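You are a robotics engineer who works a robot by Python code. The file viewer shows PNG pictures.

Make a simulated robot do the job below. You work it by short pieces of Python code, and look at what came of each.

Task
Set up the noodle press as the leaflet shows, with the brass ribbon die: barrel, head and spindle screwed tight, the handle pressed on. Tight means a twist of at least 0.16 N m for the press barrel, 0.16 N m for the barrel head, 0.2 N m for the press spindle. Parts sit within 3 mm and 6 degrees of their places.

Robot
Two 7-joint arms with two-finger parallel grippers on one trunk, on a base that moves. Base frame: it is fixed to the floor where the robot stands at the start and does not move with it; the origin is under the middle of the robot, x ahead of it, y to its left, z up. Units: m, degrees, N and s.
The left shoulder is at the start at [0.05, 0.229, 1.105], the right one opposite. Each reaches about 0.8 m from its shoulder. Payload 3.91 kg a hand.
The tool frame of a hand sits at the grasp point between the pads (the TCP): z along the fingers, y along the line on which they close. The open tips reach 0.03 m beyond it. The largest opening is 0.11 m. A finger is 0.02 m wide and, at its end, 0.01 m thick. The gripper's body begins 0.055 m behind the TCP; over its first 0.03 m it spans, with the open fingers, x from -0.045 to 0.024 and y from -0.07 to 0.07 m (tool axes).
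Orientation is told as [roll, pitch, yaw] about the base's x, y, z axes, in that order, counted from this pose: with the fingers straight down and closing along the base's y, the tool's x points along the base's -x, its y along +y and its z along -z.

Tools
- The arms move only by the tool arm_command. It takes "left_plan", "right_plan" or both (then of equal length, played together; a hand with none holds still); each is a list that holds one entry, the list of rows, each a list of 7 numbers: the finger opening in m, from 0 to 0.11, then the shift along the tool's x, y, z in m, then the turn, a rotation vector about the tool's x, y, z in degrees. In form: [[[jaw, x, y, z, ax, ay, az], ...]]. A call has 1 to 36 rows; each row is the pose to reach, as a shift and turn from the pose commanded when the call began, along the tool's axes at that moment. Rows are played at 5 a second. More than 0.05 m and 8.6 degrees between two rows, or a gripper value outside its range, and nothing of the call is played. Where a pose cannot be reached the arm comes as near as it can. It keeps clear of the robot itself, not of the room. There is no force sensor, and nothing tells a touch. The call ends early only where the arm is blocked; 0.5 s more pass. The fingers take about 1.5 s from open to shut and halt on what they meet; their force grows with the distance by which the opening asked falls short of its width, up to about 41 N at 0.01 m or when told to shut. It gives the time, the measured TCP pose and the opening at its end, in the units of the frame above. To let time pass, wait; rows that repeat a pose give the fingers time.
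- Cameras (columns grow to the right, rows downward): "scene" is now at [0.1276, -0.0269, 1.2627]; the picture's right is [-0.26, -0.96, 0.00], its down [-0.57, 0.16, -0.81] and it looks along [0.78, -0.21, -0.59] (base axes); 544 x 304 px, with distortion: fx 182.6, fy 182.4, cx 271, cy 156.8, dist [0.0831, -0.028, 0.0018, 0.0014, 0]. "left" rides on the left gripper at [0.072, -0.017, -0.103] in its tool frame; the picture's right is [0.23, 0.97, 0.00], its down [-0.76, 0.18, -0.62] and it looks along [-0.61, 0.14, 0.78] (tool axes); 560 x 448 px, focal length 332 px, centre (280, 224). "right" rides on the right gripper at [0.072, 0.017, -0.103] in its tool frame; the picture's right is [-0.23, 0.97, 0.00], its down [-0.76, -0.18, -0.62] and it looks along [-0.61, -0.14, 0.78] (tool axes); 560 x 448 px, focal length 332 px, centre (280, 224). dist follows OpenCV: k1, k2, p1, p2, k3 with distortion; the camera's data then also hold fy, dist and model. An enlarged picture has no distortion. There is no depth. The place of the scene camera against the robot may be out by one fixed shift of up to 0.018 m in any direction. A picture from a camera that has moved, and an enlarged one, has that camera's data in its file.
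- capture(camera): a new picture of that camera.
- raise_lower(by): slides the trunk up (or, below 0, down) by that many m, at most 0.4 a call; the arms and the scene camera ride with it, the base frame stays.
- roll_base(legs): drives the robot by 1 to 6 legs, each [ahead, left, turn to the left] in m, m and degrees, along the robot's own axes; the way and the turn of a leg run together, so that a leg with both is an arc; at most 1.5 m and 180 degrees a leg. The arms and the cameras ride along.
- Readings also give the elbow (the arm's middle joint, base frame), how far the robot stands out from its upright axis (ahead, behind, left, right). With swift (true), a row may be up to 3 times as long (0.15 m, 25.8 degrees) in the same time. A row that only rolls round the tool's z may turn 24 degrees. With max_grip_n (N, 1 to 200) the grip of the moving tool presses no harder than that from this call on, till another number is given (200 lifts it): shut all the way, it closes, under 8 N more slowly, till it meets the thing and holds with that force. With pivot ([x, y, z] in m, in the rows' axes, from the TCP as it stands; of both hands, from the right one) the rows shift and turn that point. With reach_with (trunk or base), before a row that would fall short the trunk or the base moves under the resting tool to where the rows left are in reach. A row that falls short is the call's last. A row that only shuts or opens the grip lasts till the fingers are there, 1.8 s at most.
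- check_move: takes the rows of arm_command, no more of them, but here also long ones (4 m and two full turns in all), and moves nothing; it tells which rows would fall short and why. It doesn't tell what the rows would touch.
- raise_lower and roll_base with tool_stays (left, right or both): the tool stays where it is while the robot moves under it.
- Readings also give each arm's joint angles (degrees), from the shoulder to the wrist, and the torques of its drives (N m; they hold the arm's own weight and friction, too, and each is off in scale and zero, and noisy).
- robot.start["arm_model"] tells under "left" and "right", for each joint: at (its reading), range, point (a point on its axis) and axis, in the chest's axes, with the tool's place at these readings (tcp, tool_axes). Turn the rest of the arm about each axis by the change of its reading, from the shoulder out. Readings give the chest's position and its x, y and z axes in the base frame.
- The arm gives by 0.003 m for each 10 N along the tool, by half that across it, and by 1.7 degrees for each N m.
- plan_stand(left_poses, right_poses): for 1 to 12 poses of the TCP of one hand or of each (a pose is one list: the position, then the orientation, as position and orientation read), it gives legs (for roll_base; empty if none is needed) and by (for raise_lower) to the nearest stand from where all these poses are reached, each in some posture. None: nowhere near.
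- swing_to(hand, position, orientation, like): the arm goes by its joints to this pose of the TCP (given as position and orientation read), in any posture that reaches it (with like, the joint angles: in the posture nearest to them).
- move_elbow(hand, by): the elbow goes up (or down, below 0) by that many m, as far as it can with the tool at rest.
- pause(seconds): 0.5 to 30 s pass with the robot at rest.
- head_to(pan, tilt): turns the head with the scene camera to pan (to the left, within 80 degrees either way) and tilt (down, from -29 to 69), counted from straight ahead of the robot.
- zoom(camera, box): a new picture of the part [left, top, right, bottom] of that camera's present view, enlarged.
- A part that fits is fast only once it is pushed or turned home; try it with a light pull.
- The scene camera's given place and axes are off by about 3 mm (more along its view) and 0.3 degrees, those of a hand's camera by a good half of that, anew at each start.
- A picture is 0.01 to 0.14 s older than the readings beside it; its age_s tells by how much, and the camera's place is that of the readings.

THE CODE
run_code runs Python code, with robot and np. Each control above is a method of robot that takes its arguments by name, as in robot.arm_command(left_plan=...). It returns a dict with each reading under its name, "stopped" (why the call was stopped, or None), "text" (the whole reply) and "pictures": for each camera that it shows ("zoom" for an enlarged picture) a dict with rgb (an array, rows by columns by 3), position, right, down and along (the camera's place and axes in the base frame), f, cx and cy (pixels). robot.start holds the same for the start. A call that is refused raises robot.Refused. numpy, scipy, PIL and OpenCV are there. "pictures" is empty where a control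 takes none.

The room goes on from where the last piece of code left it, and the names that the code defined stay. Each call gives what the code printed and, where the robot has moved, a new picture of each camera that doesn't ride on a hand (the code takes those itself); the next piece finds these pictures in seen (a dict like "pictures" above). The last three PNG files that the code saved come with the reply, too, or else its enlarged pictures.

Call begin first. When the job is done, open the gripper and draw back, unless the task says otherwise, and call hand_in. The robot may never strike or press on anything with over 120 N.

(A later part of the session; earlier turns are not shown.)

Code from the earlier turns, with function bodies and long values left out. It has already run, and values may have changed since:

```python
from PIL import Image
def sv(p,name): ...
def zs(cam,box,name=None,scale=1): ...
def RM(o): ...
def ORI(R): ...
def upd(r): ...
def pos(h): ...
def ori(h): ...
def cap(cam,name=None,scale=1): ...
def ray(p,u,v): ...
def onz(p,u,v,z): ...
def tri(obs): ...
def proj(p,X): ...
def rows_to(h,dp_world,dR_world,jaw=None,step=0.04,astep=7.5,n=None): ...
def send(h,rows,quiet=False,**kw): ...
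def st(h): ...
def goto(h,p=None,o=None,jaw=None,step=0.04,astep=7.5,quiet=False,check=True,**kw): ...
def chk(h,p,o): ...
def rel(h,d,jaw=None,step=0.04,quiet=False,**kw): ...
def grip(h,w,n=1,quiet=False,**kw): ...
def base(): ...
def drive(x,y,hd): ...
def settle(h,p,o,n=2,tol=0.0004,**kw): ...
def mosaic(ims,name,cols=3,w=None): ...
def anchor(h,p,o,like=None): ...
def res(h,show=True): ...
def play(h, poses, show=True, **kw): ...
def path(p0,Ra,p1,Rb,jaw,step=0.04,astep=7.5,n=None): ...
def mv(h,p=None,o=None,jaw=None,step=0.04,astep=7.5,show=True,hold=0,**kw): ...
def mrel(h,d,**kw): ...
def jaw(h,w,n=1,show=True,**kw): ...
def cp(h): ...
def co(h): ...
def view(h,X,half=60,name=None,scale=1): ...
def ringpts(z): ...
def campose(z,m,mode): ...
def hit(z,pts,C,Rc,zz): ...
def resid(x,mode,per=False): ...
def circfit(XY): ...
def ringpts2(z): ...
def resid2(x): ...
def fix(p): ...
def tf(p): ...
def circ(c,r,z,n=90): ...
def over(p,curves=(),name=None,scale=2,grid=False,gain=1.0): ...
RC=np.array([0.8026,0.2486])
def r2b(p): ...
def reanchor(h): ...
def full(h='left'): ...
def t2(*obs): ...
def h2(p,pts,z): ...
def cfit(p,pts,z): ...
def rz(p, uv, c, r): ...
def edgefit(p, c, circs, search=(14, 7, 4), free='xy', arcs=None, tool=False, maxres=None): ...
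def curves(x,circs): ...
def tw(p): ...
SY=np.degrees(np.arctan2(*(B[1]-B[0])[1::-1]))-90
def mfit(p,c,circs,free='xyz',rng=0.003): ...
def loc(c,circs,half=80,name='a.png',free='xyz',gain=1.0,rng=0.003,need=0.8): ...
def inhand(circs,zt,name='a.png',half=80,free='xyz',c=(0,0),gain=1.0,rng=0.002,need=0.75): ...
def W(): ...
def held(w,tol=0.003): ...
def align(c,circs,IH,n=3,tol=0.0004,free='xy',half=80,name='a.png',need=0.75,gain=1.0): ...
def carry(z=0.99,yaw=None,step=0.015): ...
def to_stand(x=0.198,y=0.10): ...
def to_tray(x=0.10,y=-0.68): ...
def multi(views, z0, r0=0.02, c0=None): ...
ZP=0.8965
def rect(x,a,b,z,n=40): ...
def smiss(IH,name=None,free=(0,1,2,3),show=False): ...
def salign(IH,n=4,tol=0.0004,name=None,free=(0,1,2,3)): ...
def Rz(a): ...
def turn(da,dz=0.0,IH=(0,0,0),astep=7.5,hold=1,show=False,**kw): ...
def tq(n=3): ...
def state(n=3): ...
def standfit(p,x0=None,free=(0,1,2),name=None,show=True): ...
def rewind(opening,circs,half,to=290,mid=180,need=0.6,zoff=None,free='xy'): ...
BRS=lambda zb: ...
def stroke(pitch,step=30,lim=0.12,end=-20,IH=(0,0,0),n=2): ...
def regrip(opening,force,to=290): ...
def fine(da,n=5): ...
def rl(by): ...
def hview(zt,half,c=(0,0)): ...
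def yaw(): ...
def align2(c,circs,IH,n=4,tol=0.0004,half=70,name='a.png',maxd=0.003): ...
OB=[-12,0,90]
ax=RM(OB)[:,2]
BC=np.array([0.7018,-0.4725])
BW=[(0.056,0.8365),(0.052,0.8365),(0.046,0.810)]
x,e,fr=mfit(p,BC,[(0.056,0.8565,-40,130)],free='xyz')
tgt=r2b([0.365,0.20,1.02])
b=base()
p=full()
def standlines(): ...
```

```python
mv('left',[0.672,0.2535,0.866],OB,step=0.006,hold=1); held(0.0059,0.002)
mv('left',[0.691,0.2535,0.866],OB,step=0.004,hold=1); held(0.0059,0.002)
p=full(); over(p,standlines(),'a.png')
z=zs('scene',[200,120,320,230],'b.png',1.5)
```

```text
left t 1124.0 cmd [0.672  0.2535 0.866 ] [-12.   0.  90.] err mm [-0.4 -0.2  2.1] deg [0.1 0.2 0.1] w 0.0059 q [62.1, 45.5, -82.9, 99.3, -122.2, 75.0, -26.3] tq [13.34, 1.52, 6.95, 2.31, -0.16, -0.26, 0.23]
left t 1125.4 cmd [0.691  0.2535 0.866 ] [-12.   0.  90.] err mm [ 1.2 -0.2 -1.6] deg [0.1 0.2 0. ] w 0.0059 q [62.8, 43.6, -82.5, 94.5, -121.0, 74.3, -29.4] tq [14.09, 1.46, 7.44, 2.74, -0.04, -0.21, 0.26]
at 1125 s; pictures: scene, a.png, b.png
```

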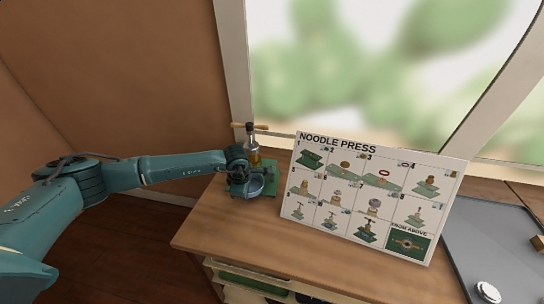

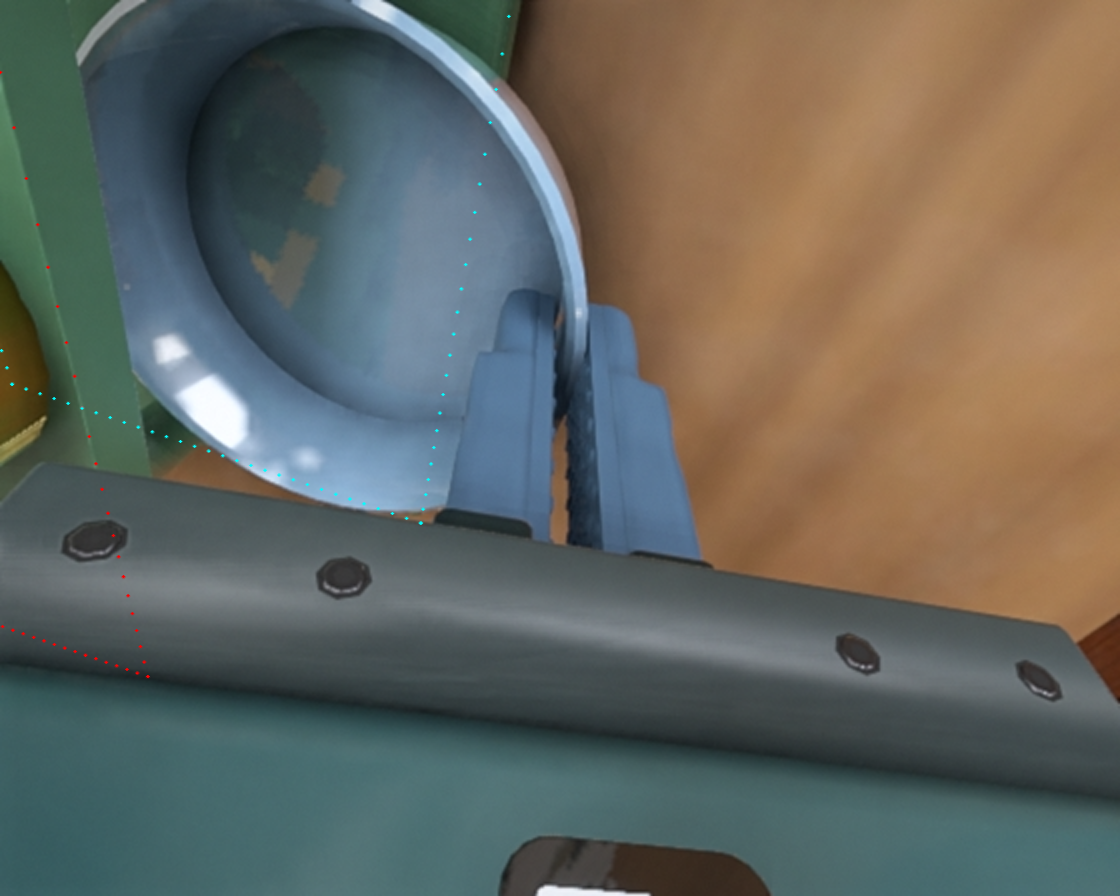

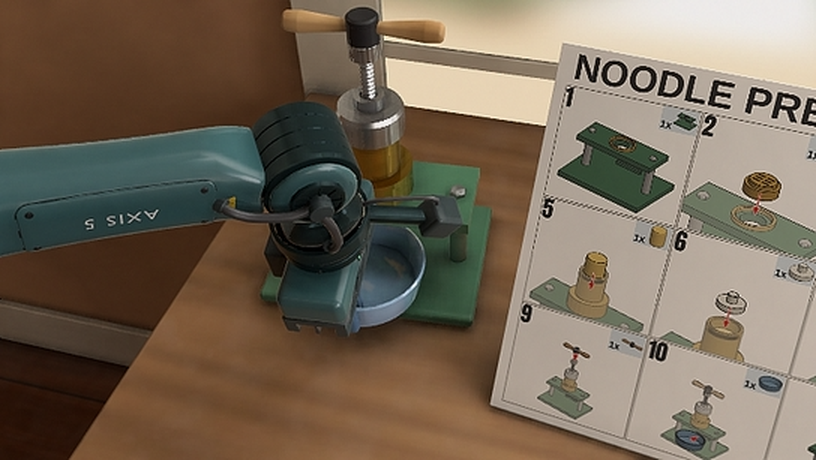

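```python
for z in [0.860,0.856,0.854,0.852,0.850]:
    mv('left',[0.694,0.2525,z],OB,step=0.003,hold=2,show=False); print(z,pos('left')); t,a=state(2)
    if pos('left')[2]-z>0.0028: break
p=full(); over(p,standlines(),'a.png')
```

```text
0.86 [0.694  0.2524 0.8581]
yaw 90.0 q7 -29.8 err [-0.1  0.  -1.8] [0.1 0.2 0. ] tq [14.38  2.1   7.16  2.55 -0.1  -0.15  0.29] w 0.0059
0.856 [0.6944 0.253  0.857 ]
yaw 90.0 q7 -29.8 err [0.3 0.5 1. ] [-0.  -0.  -0.1] tq [12.45  2.02  6.17  2.4   0.08 -0.04  0.24] w 0.0059
0.854 [0.6939 0.2529 0.8566]
yaw 90.0 q7 -29.5 err [-0.1  0.4  2.6] [-0.2 -0.4  0.2] tq [11.64  2.    5.42  2.15  0.36  0.13  0.2 ] w 0.0059
0.852 [0.6936 0.2526 0.856 ]
yaw 90.0 q7 -29.7 err [-0.3  0.   4. ] [-0.3 -0.5  0. ] tq [10.74  1.28  5.12  1.88  0.15 -0.1   0.22] w 0.0059
at 1131 s; pictures: scene, a.png
```

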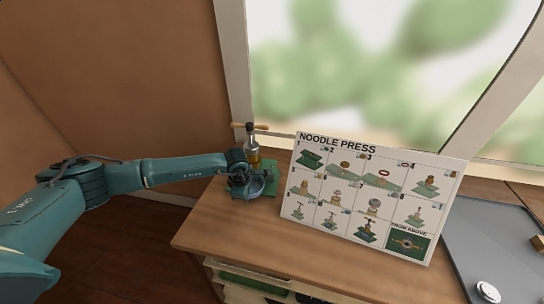

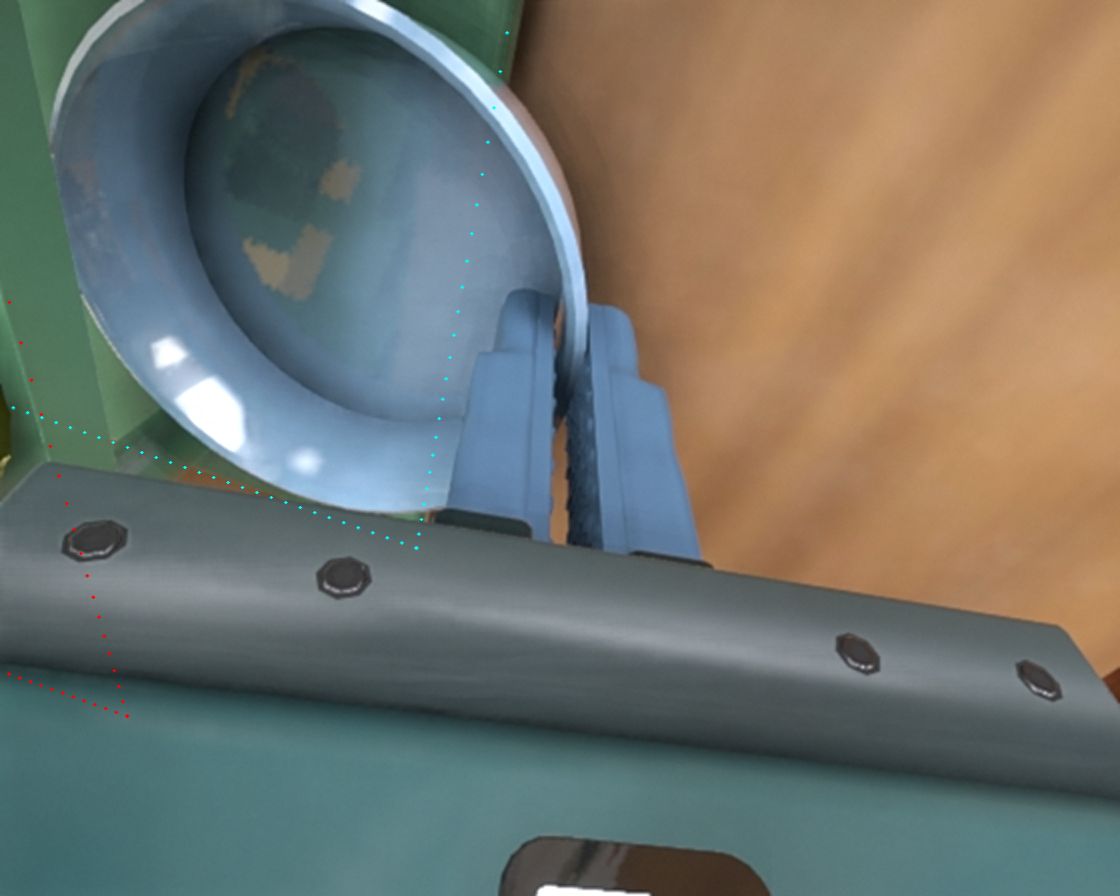

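```python
mv('left',[0.6938,0.2526,0.8555],OB,step=0.003,hold=1,show=False)
jaw('left',0.026,n=4,show=False); print(W())
p=cap('left','b.png',1.6)
mv('left',cp('left')-0.04*ax,OB,step=0.006,show=False)
mv('left',[0.65,0.25,0.92],OB,step=0.012,show=False)
mv('left',[0.65,0.25,0.92],[0,-15,0],jaw=0.075,step=0.012,hold=1)
p=full(); over(p,standlines(),'a.png')
```

```text
0.0255
left t 1139.0 cmd [0.65 0.25 0.92] [  0. -15.  -0.] err mm [-0.2 -0.6 -0.1] deg [-0.1  0.  -0. ] w 0.0748 q [75.7, 49.9, -93.0, 111.1, -118.2, 75.4, -107.6] tq [11.81, 0.81, 6.76, 2.21, -0.13, 0.08, 0.28]
at 1139 s; pictures: scene, b.png, a.png
```

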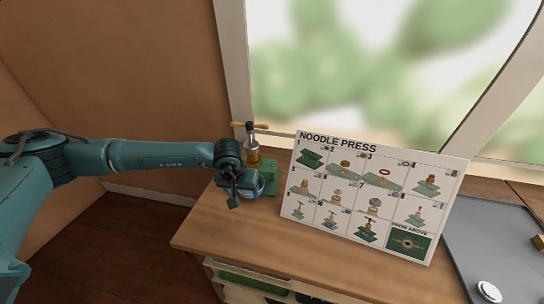

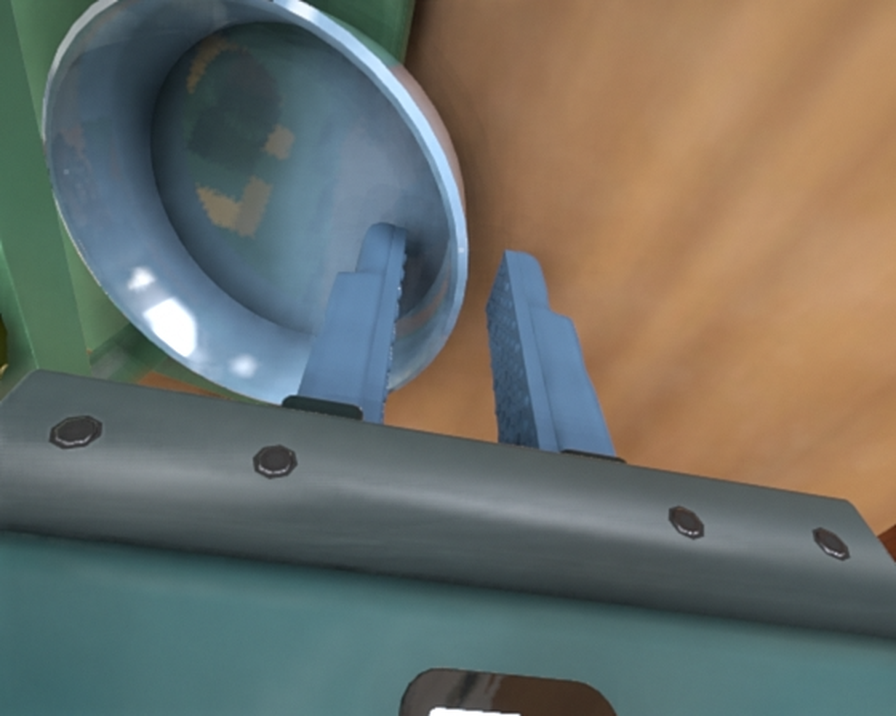

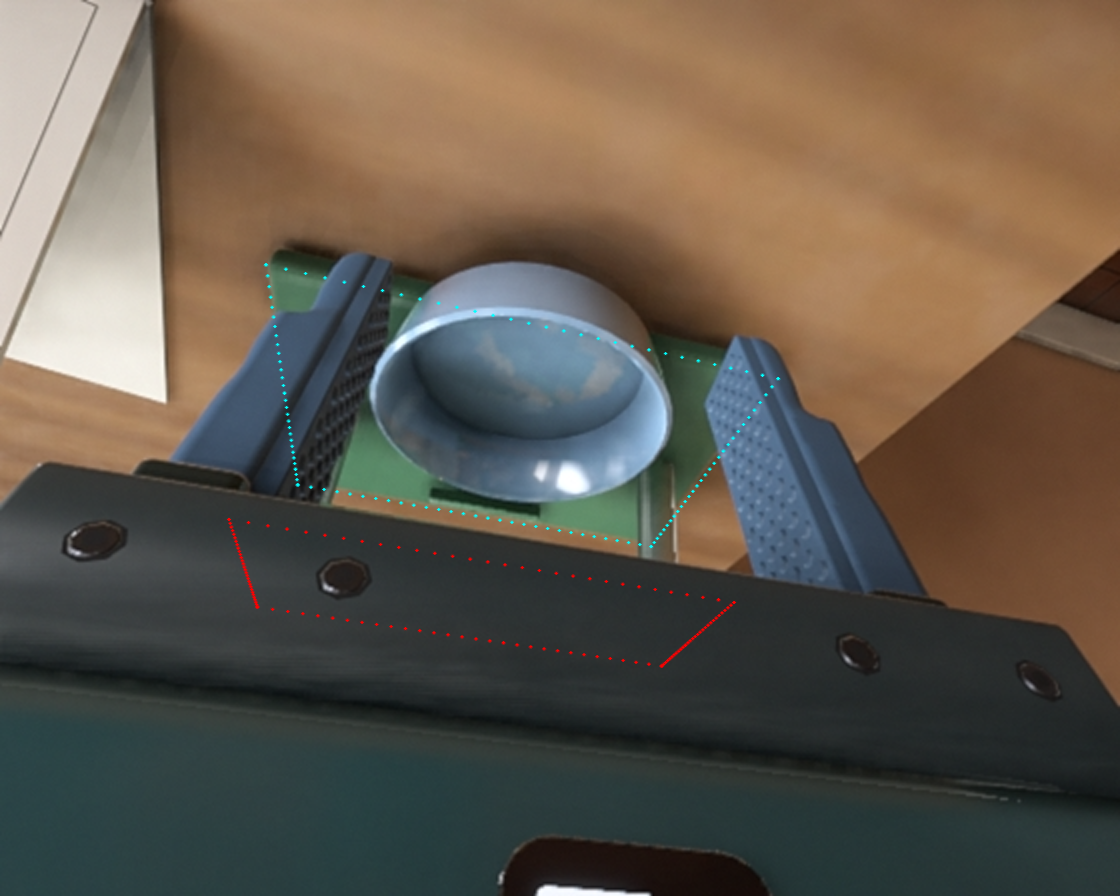

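```python
mv('left',[0.675,0.25,0.97],[0,-15,0],jaw=0.11,step=0.012,hold=2)
p=full(); over(p,standlines(),'a.png',gain=1.2); M1=p
x,e,fr=mfit(p,[0.748,0.249],[(0.056,0.845,-110,110)],free='xyz'); print(x,e,fr)
x,e,fr=mfit(p,[0.748,0.249],[(0.056,0.845,-110,110)],free='xy'); print(x,e,fr)
```

```text
left t 1140.5 cmd [0.675 0.25  0.97 ] [  0. -15.  -0.] err mm [ 0.2 -0.2  0.3] deg [-0.1  0.  -0. ] w 0.11 q [80.8, 49.2, -89.4, 108.1, -111.6, 79.9, -112.3] tq [12.98, 0.68, 7.0, 1.29, 0.08, 0.03, 0.31]
[0.7485 0.2504 0.002  0.    ] 0.021 0.84
[0.7496 0.2504 0.     0.    ] 0.173 0.58
at 1141 s; pictures: scene, a.png
```

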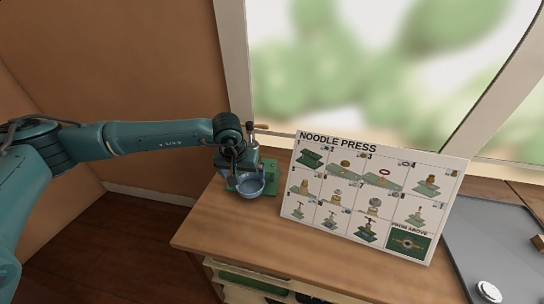

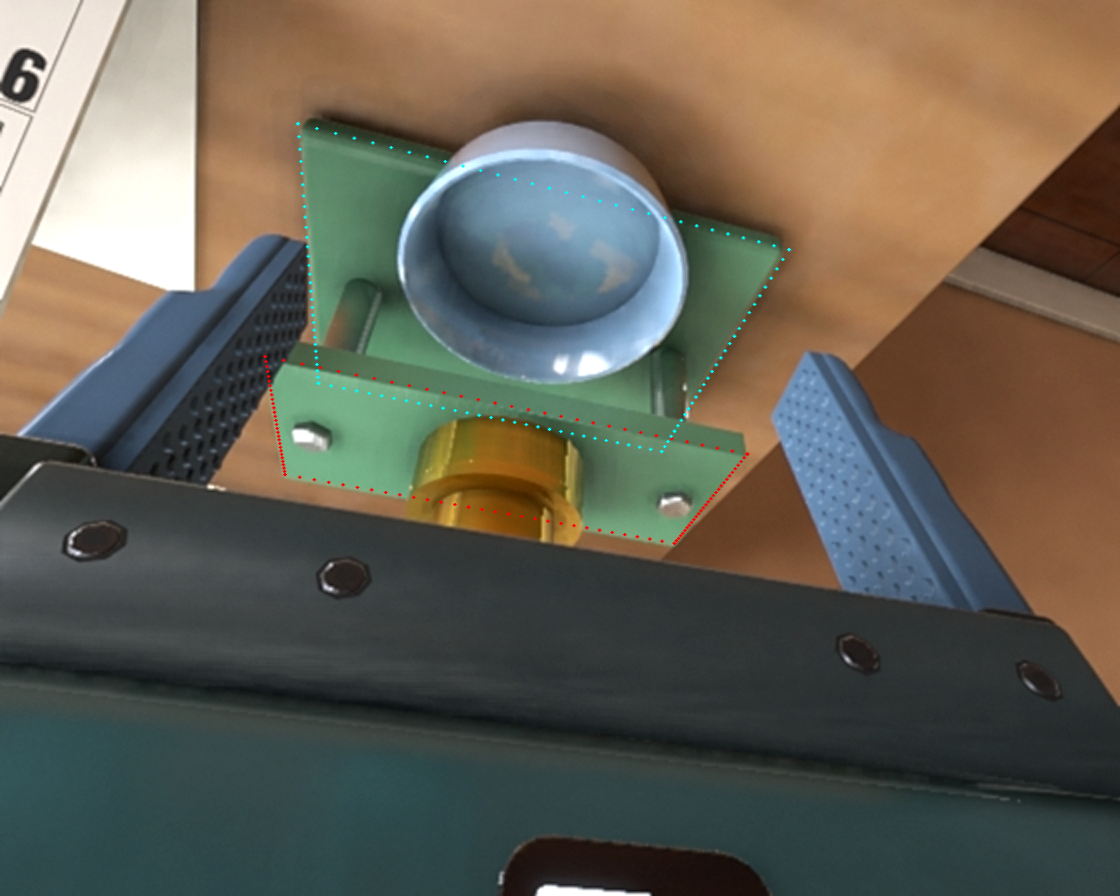

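```python
OP=[0,-30,0]
print(chk('left',[0.66,0.2486,0.856],OP))
mv('left',[0.655,0.249,0.90],OP,jaw=0.06,step=0.012,show=False)
mv('left',[0.664,0.249,0.856],OP,step=0.008,hold=2)
def bowl(c,name='a.png',arc=(-100,100),z0=0.847,zoom=True):
    p=full()
    q=fix(view('left',[c[0],c[1],0.84],130)) if zoom else p
    x,e,fr=mfit(q,c,[(0.056,z0,*arc)],free='xyz'); x2,e2,fr2=mfit(q,c,[(0.056,z0,*arc)],free='xy')
    print('bowl xyz',x.round(4),e,fr,' xy',x2.round(4),e2,fr2,'TCP',pos('left'))
    over(q,curves(x,[(0.056,z0)])+standlines(),name,gain=1.2)
    return x,q
x,q=bowl([0.7485,0.2504],arc=(-80,80))
```

```text
every row is in reach
left t 1144.0 cmd [0.664 0.249 0.856] [  0. -30.  -0.] err mm [-0.1 -1.   0.6] deg [-0.2  0.  -0.1] w 0.0597 q [66.7, 48.4, -98.9, 109.9, -146.3, 65.7, -94.4] tq [11.7, 1.92, 6.43, 2.42, -0.23, 0.02, 0.23]
bowl xyz [ 0.7539  0.2516 -0.0012  0.    ] 0.123 0.66  xy [0.7458 0.2509 0.     0.    ] 0.161 0.55 TCP [0.6639 0.248  0.8566]
at 1144 s; pictures: scene, a.png
```

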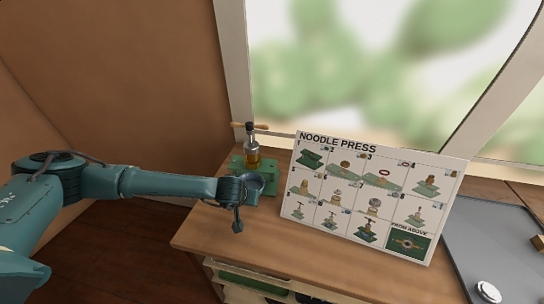

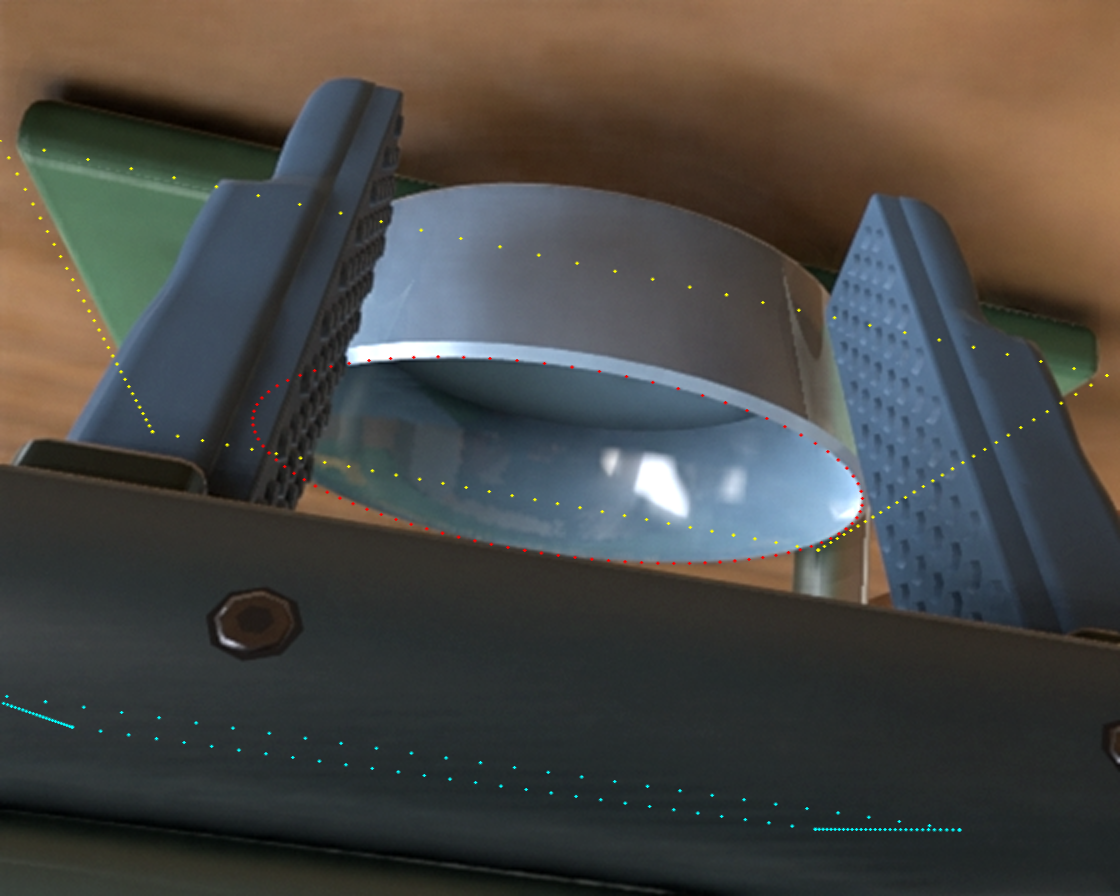

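```python
mv('left',[0.700,0.249,0.856],OP,step=0.003,hold=1)
mv('left',[0.722,0.249,0.856],OP,step=0.003,hold=2); P1=pos('left').copy()
p=cap('left','b.png',1.6)
mv('left',[0.70,0.249,0.86],OP,step=0.006,show=False)
mv('left',[0.67,0.25,0.90],OP,step=0.012,show=False)
mv('left',[0.685,0.25,0.975],[0,-10,0],jaw=0.11,step=0.015,hold=2)
x,q=bowl([0.790,0.249],arc=(-85,85))
```

```text
left t 1146.7 cmd [0.7   0.249 0.856] [  0. -30.  -0.] err mm [-1.5  0.2 -0.6] deg [-0.2  0.  -0.1] w 0.0597 q [68.0, 46.0, -98.0, 102.5, -142.6, 62.3, -99.0] tq [13.08, 1.5, 6.54, 1.96, -0.18, -0.03, 0.3]
left t 1148.8 cmd [0.722 0.249 0.856] [  0. -30.  -0.] err mm [ 0.  -0.1  0. ] deg [-0.2 -0.  -0. ] w 0.0597 q [68.8, 44.0, -97.4, 97.2, -139.9, 60.3, -102.4] tq [13.36, 1.4, 6.65, 1.86, -0.36, -0.11, 0.22]
left t 1153.4 cmd [0.685 0.25  0.975] [ -0. -10.   0.] err mm [ 0.7 -1.6 -1. ] deg [ 0.1  0.1 -0.1] w 0.1098 q [81.9, 46.5, -89.0, 101.4, -105.2, 81.7, -117.1] tq [13.06, 1.45, 6.75, 1.54, -0.02, -0.14, 0.27]
bowl xyz [ 0.7894  0.2476 -0.0008  0.    ] 0.01 0.93  xy [0.7889 0.2475 0.     0.    ] 0.023 0.89 TCP [0.6857 0.2484 0.974 ]
at 1153 s; pictures: scene, b.png, a.png
```

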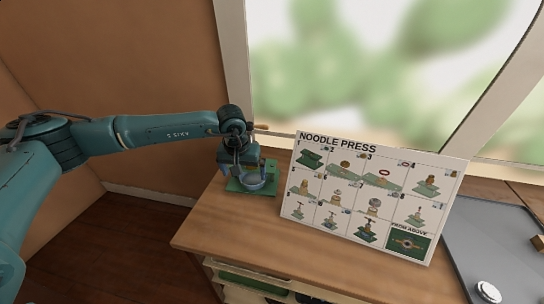

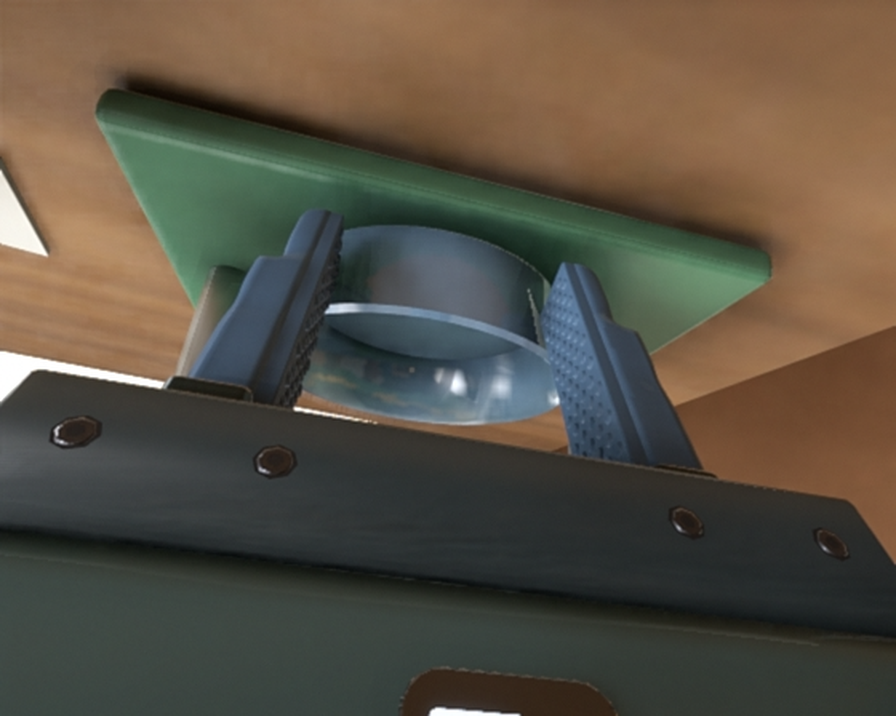

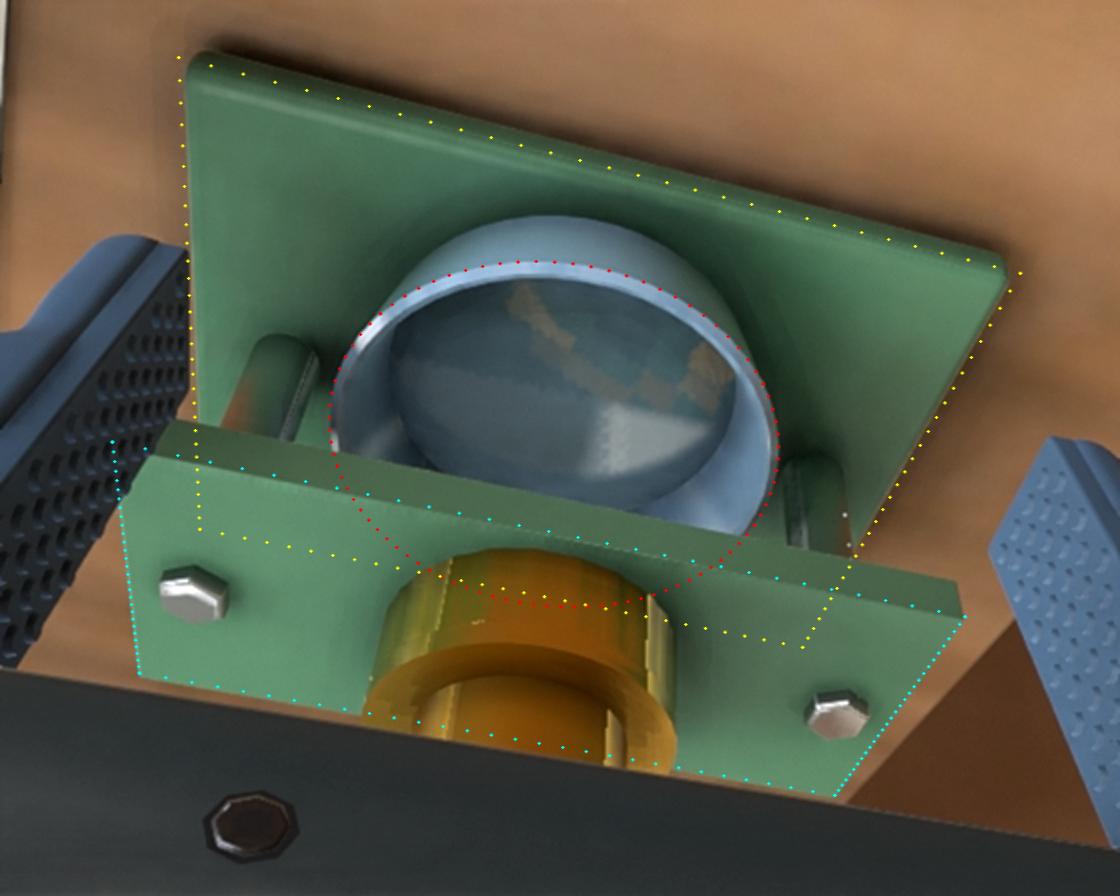

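```python
sx=standfit(q,free=(0,1,2,3))
d=sx[:2]-np.array([0.7892,0.2476]); print('to go',d)
T=P1[:2]+d
mv('left',[0.67,0.25,0.90],OP,jaw=0.06,step=0.015,show=False)
mv('left',[0.70,T[1],0.856],OP,step=0.008,hold=1,show=False)
mv('left',[0.728,T[1],0.856],OP,step=0.003,hold=1)
mv('left',[T[0],T[1],0.856],OP,step=0.0015,hold=3); P2=pos('left').copy(); state(2)
p=cap('left','b.png',1.6)
mv('left',[0.71,T[1],0.858],OP,step=0.005,show=False)
mv('left',[0.67,0.25,0.90],OP,step=0.012,show=False)
mv('left',[0.685,0.25,0.975],[0,-10,0],jaw=0.11,step=0.015,hold=2)
x,q=bowl([0.802,0.2486],arc=(-80,80)); sx=standfit(q,free=(0,1,2,3))
```

```text
stand [0.8032 0.2486] yaw -1.0 dz,a,b [0.0006 0.0379 0.0898] n [79 42 33 40] med 0.07
to go [0.014 0.001]
left t 1159.1 cmd [0.728  0.2499 0.856 ] [  0. -30.  -0.] err mm [-0.2  0.3  1.2] deg [ 0.1 -0.1 -0. ] w 0.0596 q [68.7, 43.4, -97.3, 95.5, -139.7, 59.8, -103.2] tq [13.97, 1.29, 6.67, 1.5, -0.25, -0.17, 0.23]
left t 1161.0 cmd [0.736  0.2499 0.856 ] [  0. -30.  -0.] err mm [ 0.2 -0.6 -0.8] deg [ 0.1 -0.1 -0. ] w 0.0596 q [68.9, 42.5, -97.0, 93.6, -138.9, 59.2, -104.3] tq [14.03, 1.18, 6.71, 1.93, -0.2, -0.13, 0.22]
yaw 360.0 q7 -104.3 err [ 0.2 -0.6 -0.7] [ 0.09 -0.1  -0.05] tq [13.92  1.38  6.74  1.76 -0.21 -0.1   0.23] w 0.0596
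left t 1166.2 cmd [0.685 0.25  0.975] [ -0. -10.   0.] err mm [-0.1  1.   0. ] deg [-0.1 -0.2 -0. ] w 0.1103 q [82.9, 47.2, -90.4, 102.2, -105.0, 80.7, -116.7] tq [14.19, 0.34, 7.18, 0.99, -0.03, 0.08, 0.37]
bowl xyz [ 0.8027  0.2477 -0.0009  0.    ] 0.011 0.83  xy [0.8021 0.2476 0.     0.    ] 0.006 0.8 TCP [0.6849 0.251  0.975 ]
stand [0.8023 0.2482] yaw -0.96 dz,a,b [0.0006 0.0379 0.0898] n [74 42 30 40] med 0.08
at 1166 s; pictures: scene, b.png, a.png
```

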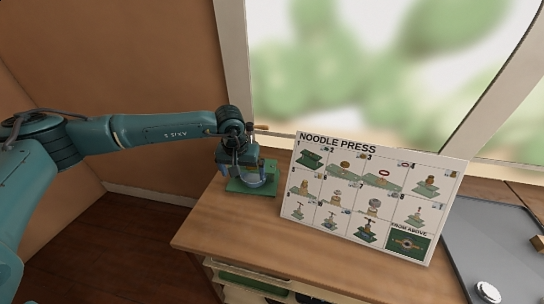

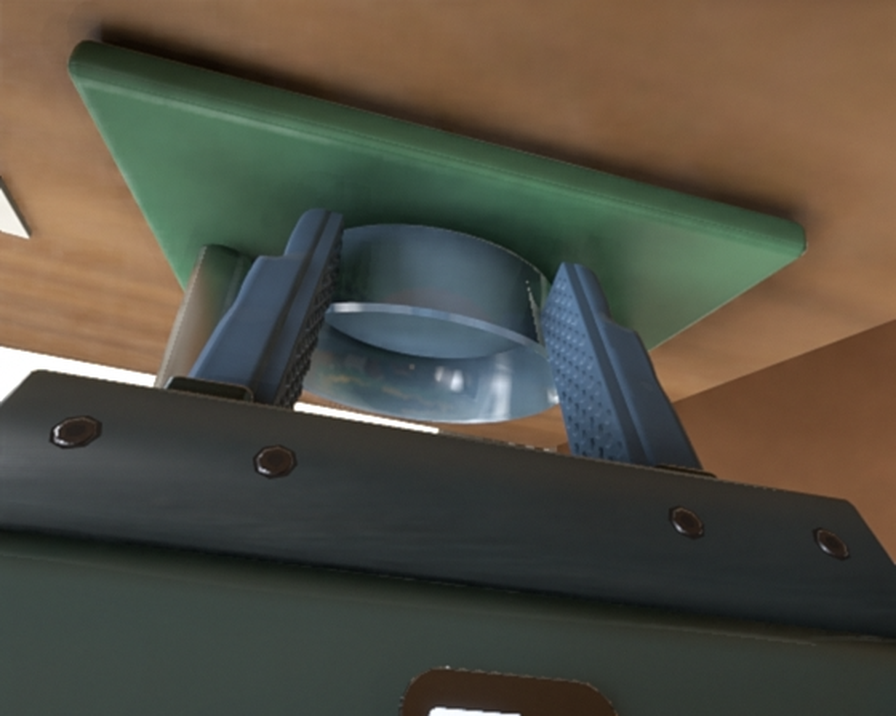

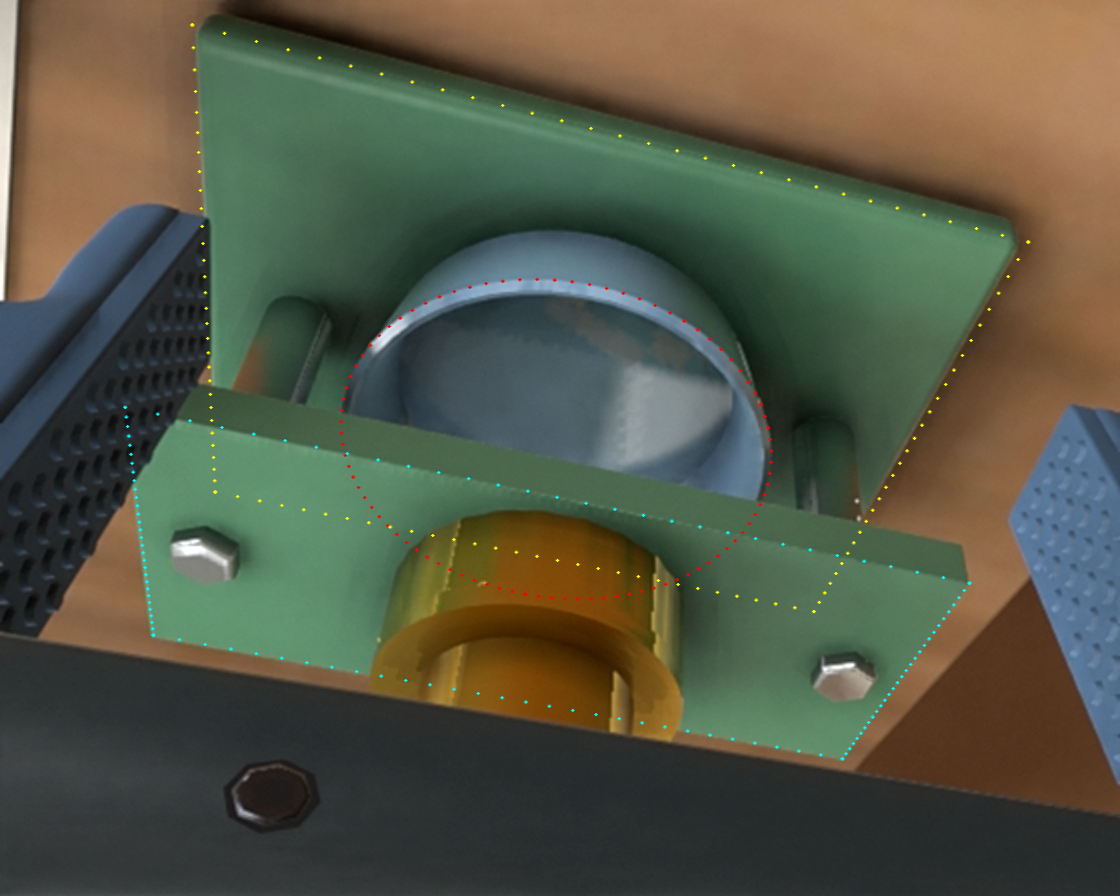

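```python
mv('left',[0.66,0.25,1.05],[0,0,0],step=0.02,show=False)
mv('left',[0.66,0.25,1.16],[0,0,0],step=0.025,show=False)
print(chk('left',[0.785,0.26,1.16],[0,0,90]))
mv('left',[0.68,0.25,1.16],[0,0,90],step=0.025,show=False)
mv('left',[0.785,0.26,1.16],[0,0,90],step=0.02,hold=2)
q=fix(view('left',[0.8026,0.2486,0.92],110)); V=q
over(q,curves([0.8026,0.2486,0,0],[(0.056,0.8462)])+standlines()[:1],'a.png',gain=1.2)
Image.fromarray(np.asarray(q['full']['rgb']).astype(np.uint8)).resize((1120,896),Image.LANCZOS).save('b.png')
```

```text
every row is in reach
left t 1173.2 cmd [0.785 0.26  1.16 ] [ 0.  0. 90.] err mm [-1.   0.3  0. ] deg [-0.1  0.  -0.1] w 0.1103 q [103.5, 27.9, -89.1, 55.9, -84.0, 102.6, -54.5] tq [17.45, 0.31, 5.91, 0.23, 0.15, -0.08, 0.3]
at 1173 s; pictures: scene, a.png, b.png
```

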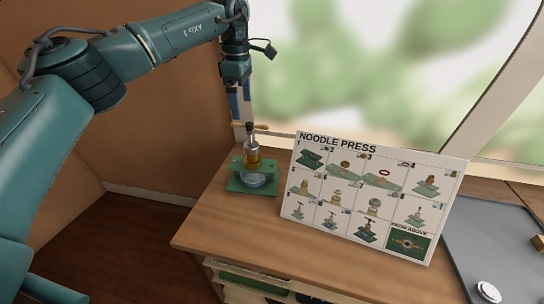

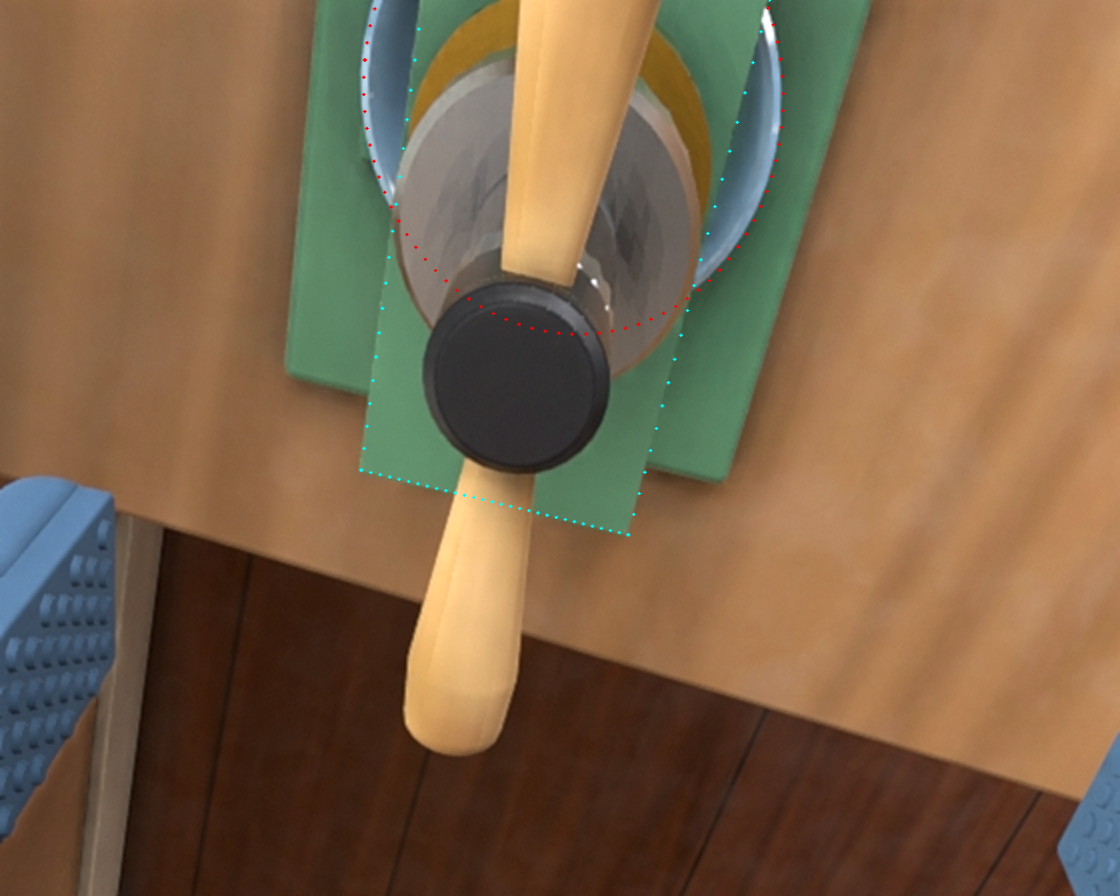

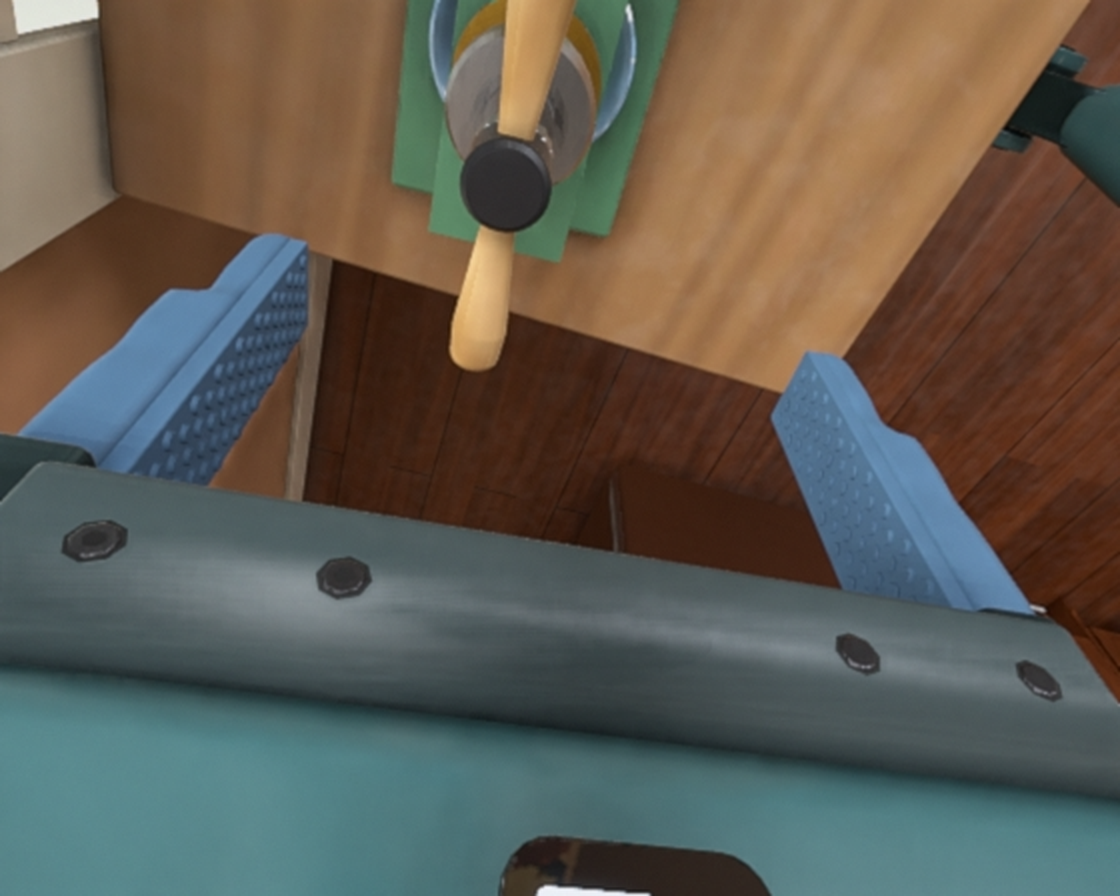

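```python
for z in (1.060,1.065):
    A=h2(V,[(587,3),(538,278),(498,470),(461,690)],z); d=A[-1]-A[0]; print(z,A.round(4).tolist(),'handle yaw vs plate',np.degrees(np.arctan2(d[1],d[0]))-90-SY)
mv('left',[0.66,0.25,1.16],[0,0,90],step=0.025,show=False)
mv('left',[0.60,0.26,1.14],[0,0,0],step=0.025,show=False)
mv('left',[0.56,0.36,1.14],[0,0,0],step=0.025,hold=2)
upd(robot.head_to(pan=-10,tilt=38))
s=cap('scene','s.png',2)
u,v=proj(s,np.array([0.8026,0.2486,0.94])); print(u,v)
z=zs('scene',[int(u-60),int(v-55),int(u+60),int(v+55)],'a.png',1.8)
u,v=proj(s,np.array([0.6,-0.56,0.81])); print(u,v)
z=zs('scene',[int(max(0,u-110)),int(max(0,v-75)),int(min(544,u+90)),int(min(304,v+65))],'b.png',1.8)
```

```text
1.06 [[0.8023, 0.2048, 1.06], [0.8024, 0.2376, 1.06], [0.8033, 0.2657, 1.06], [0.8031, 0.3046, 1.06]] handle yaw vs plate 0.6893022547896095
1.065 [[0.8023, 0.2043, 1.065], [0.8023, 0.2364, 1.065], [0.8032, 0.2638, 1.065], [0.803, 0.3017, 1.065]] handle yaw vs plate 0.6893022547896095
left t 1179.2 cmd [0.56 0.36 1.14] [0. 0. 0.] err mm [-0.8 -1.4  0.1] deg [-0.1 -0.2 -0.1] w 0.1103 q [100.6, 71.5, -78.1, 120.7, -75.4, 106.6, -121.5] tq [9.06, -0.73, 6.3, -0.16, 0.33, 0.19, 0.29]
172.3264523432229 178.30033694614292
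406.6943284607323 195.82992184313647
at 1180 s; pictures: scene, s.png, a.png, b.png
```

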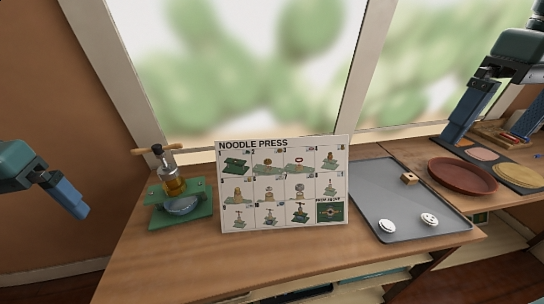

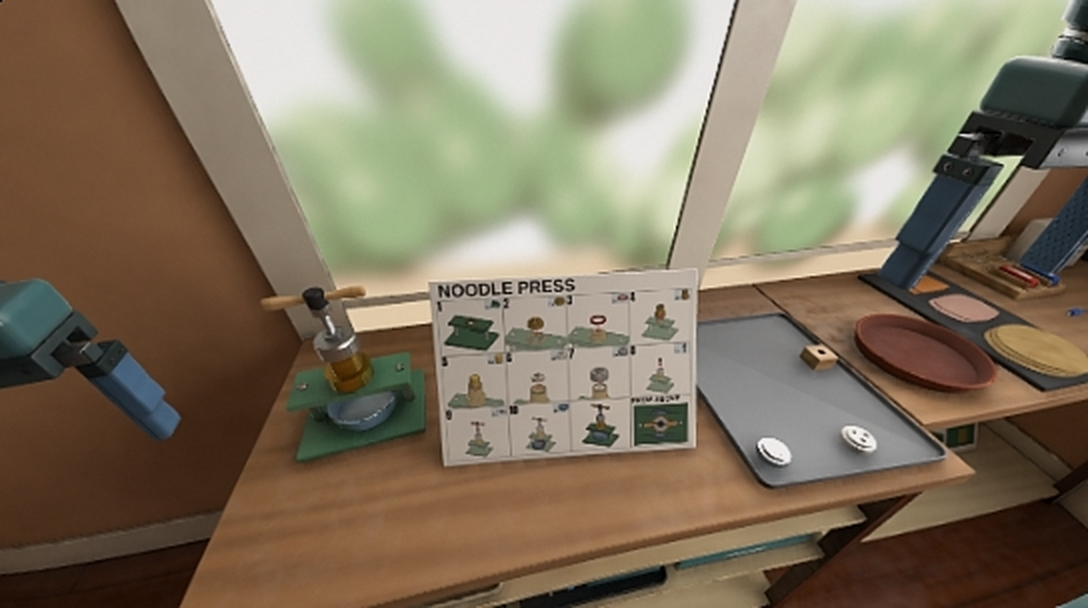

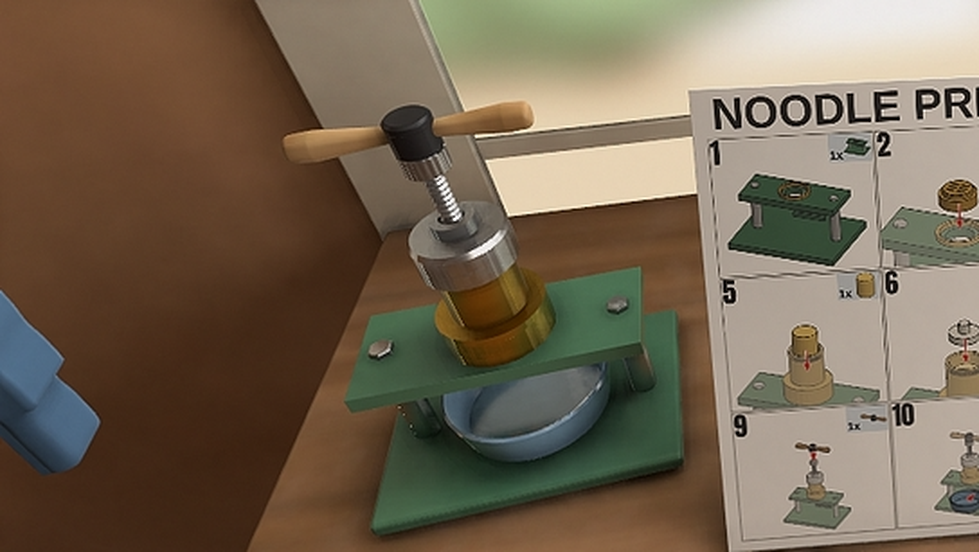

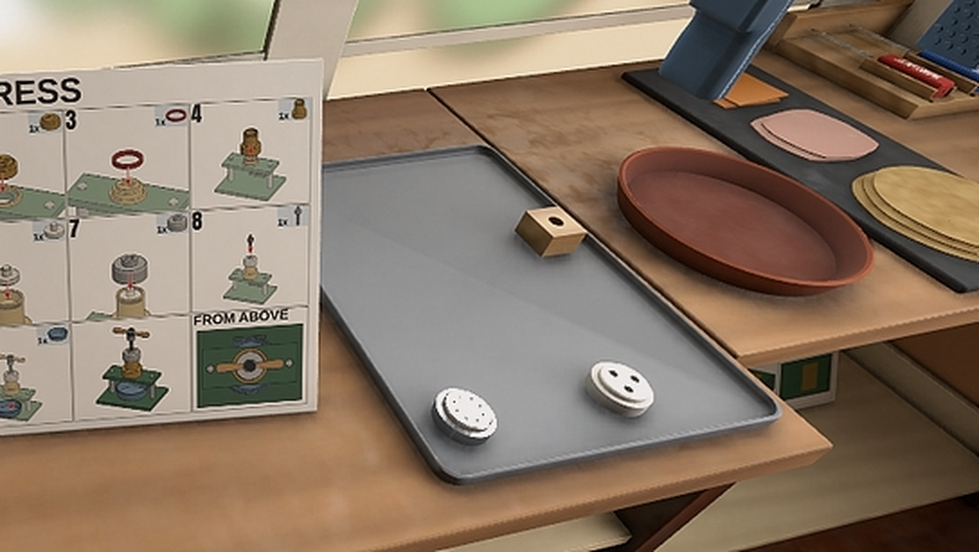

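Request:
hand_in()

```text
Handed in.
```

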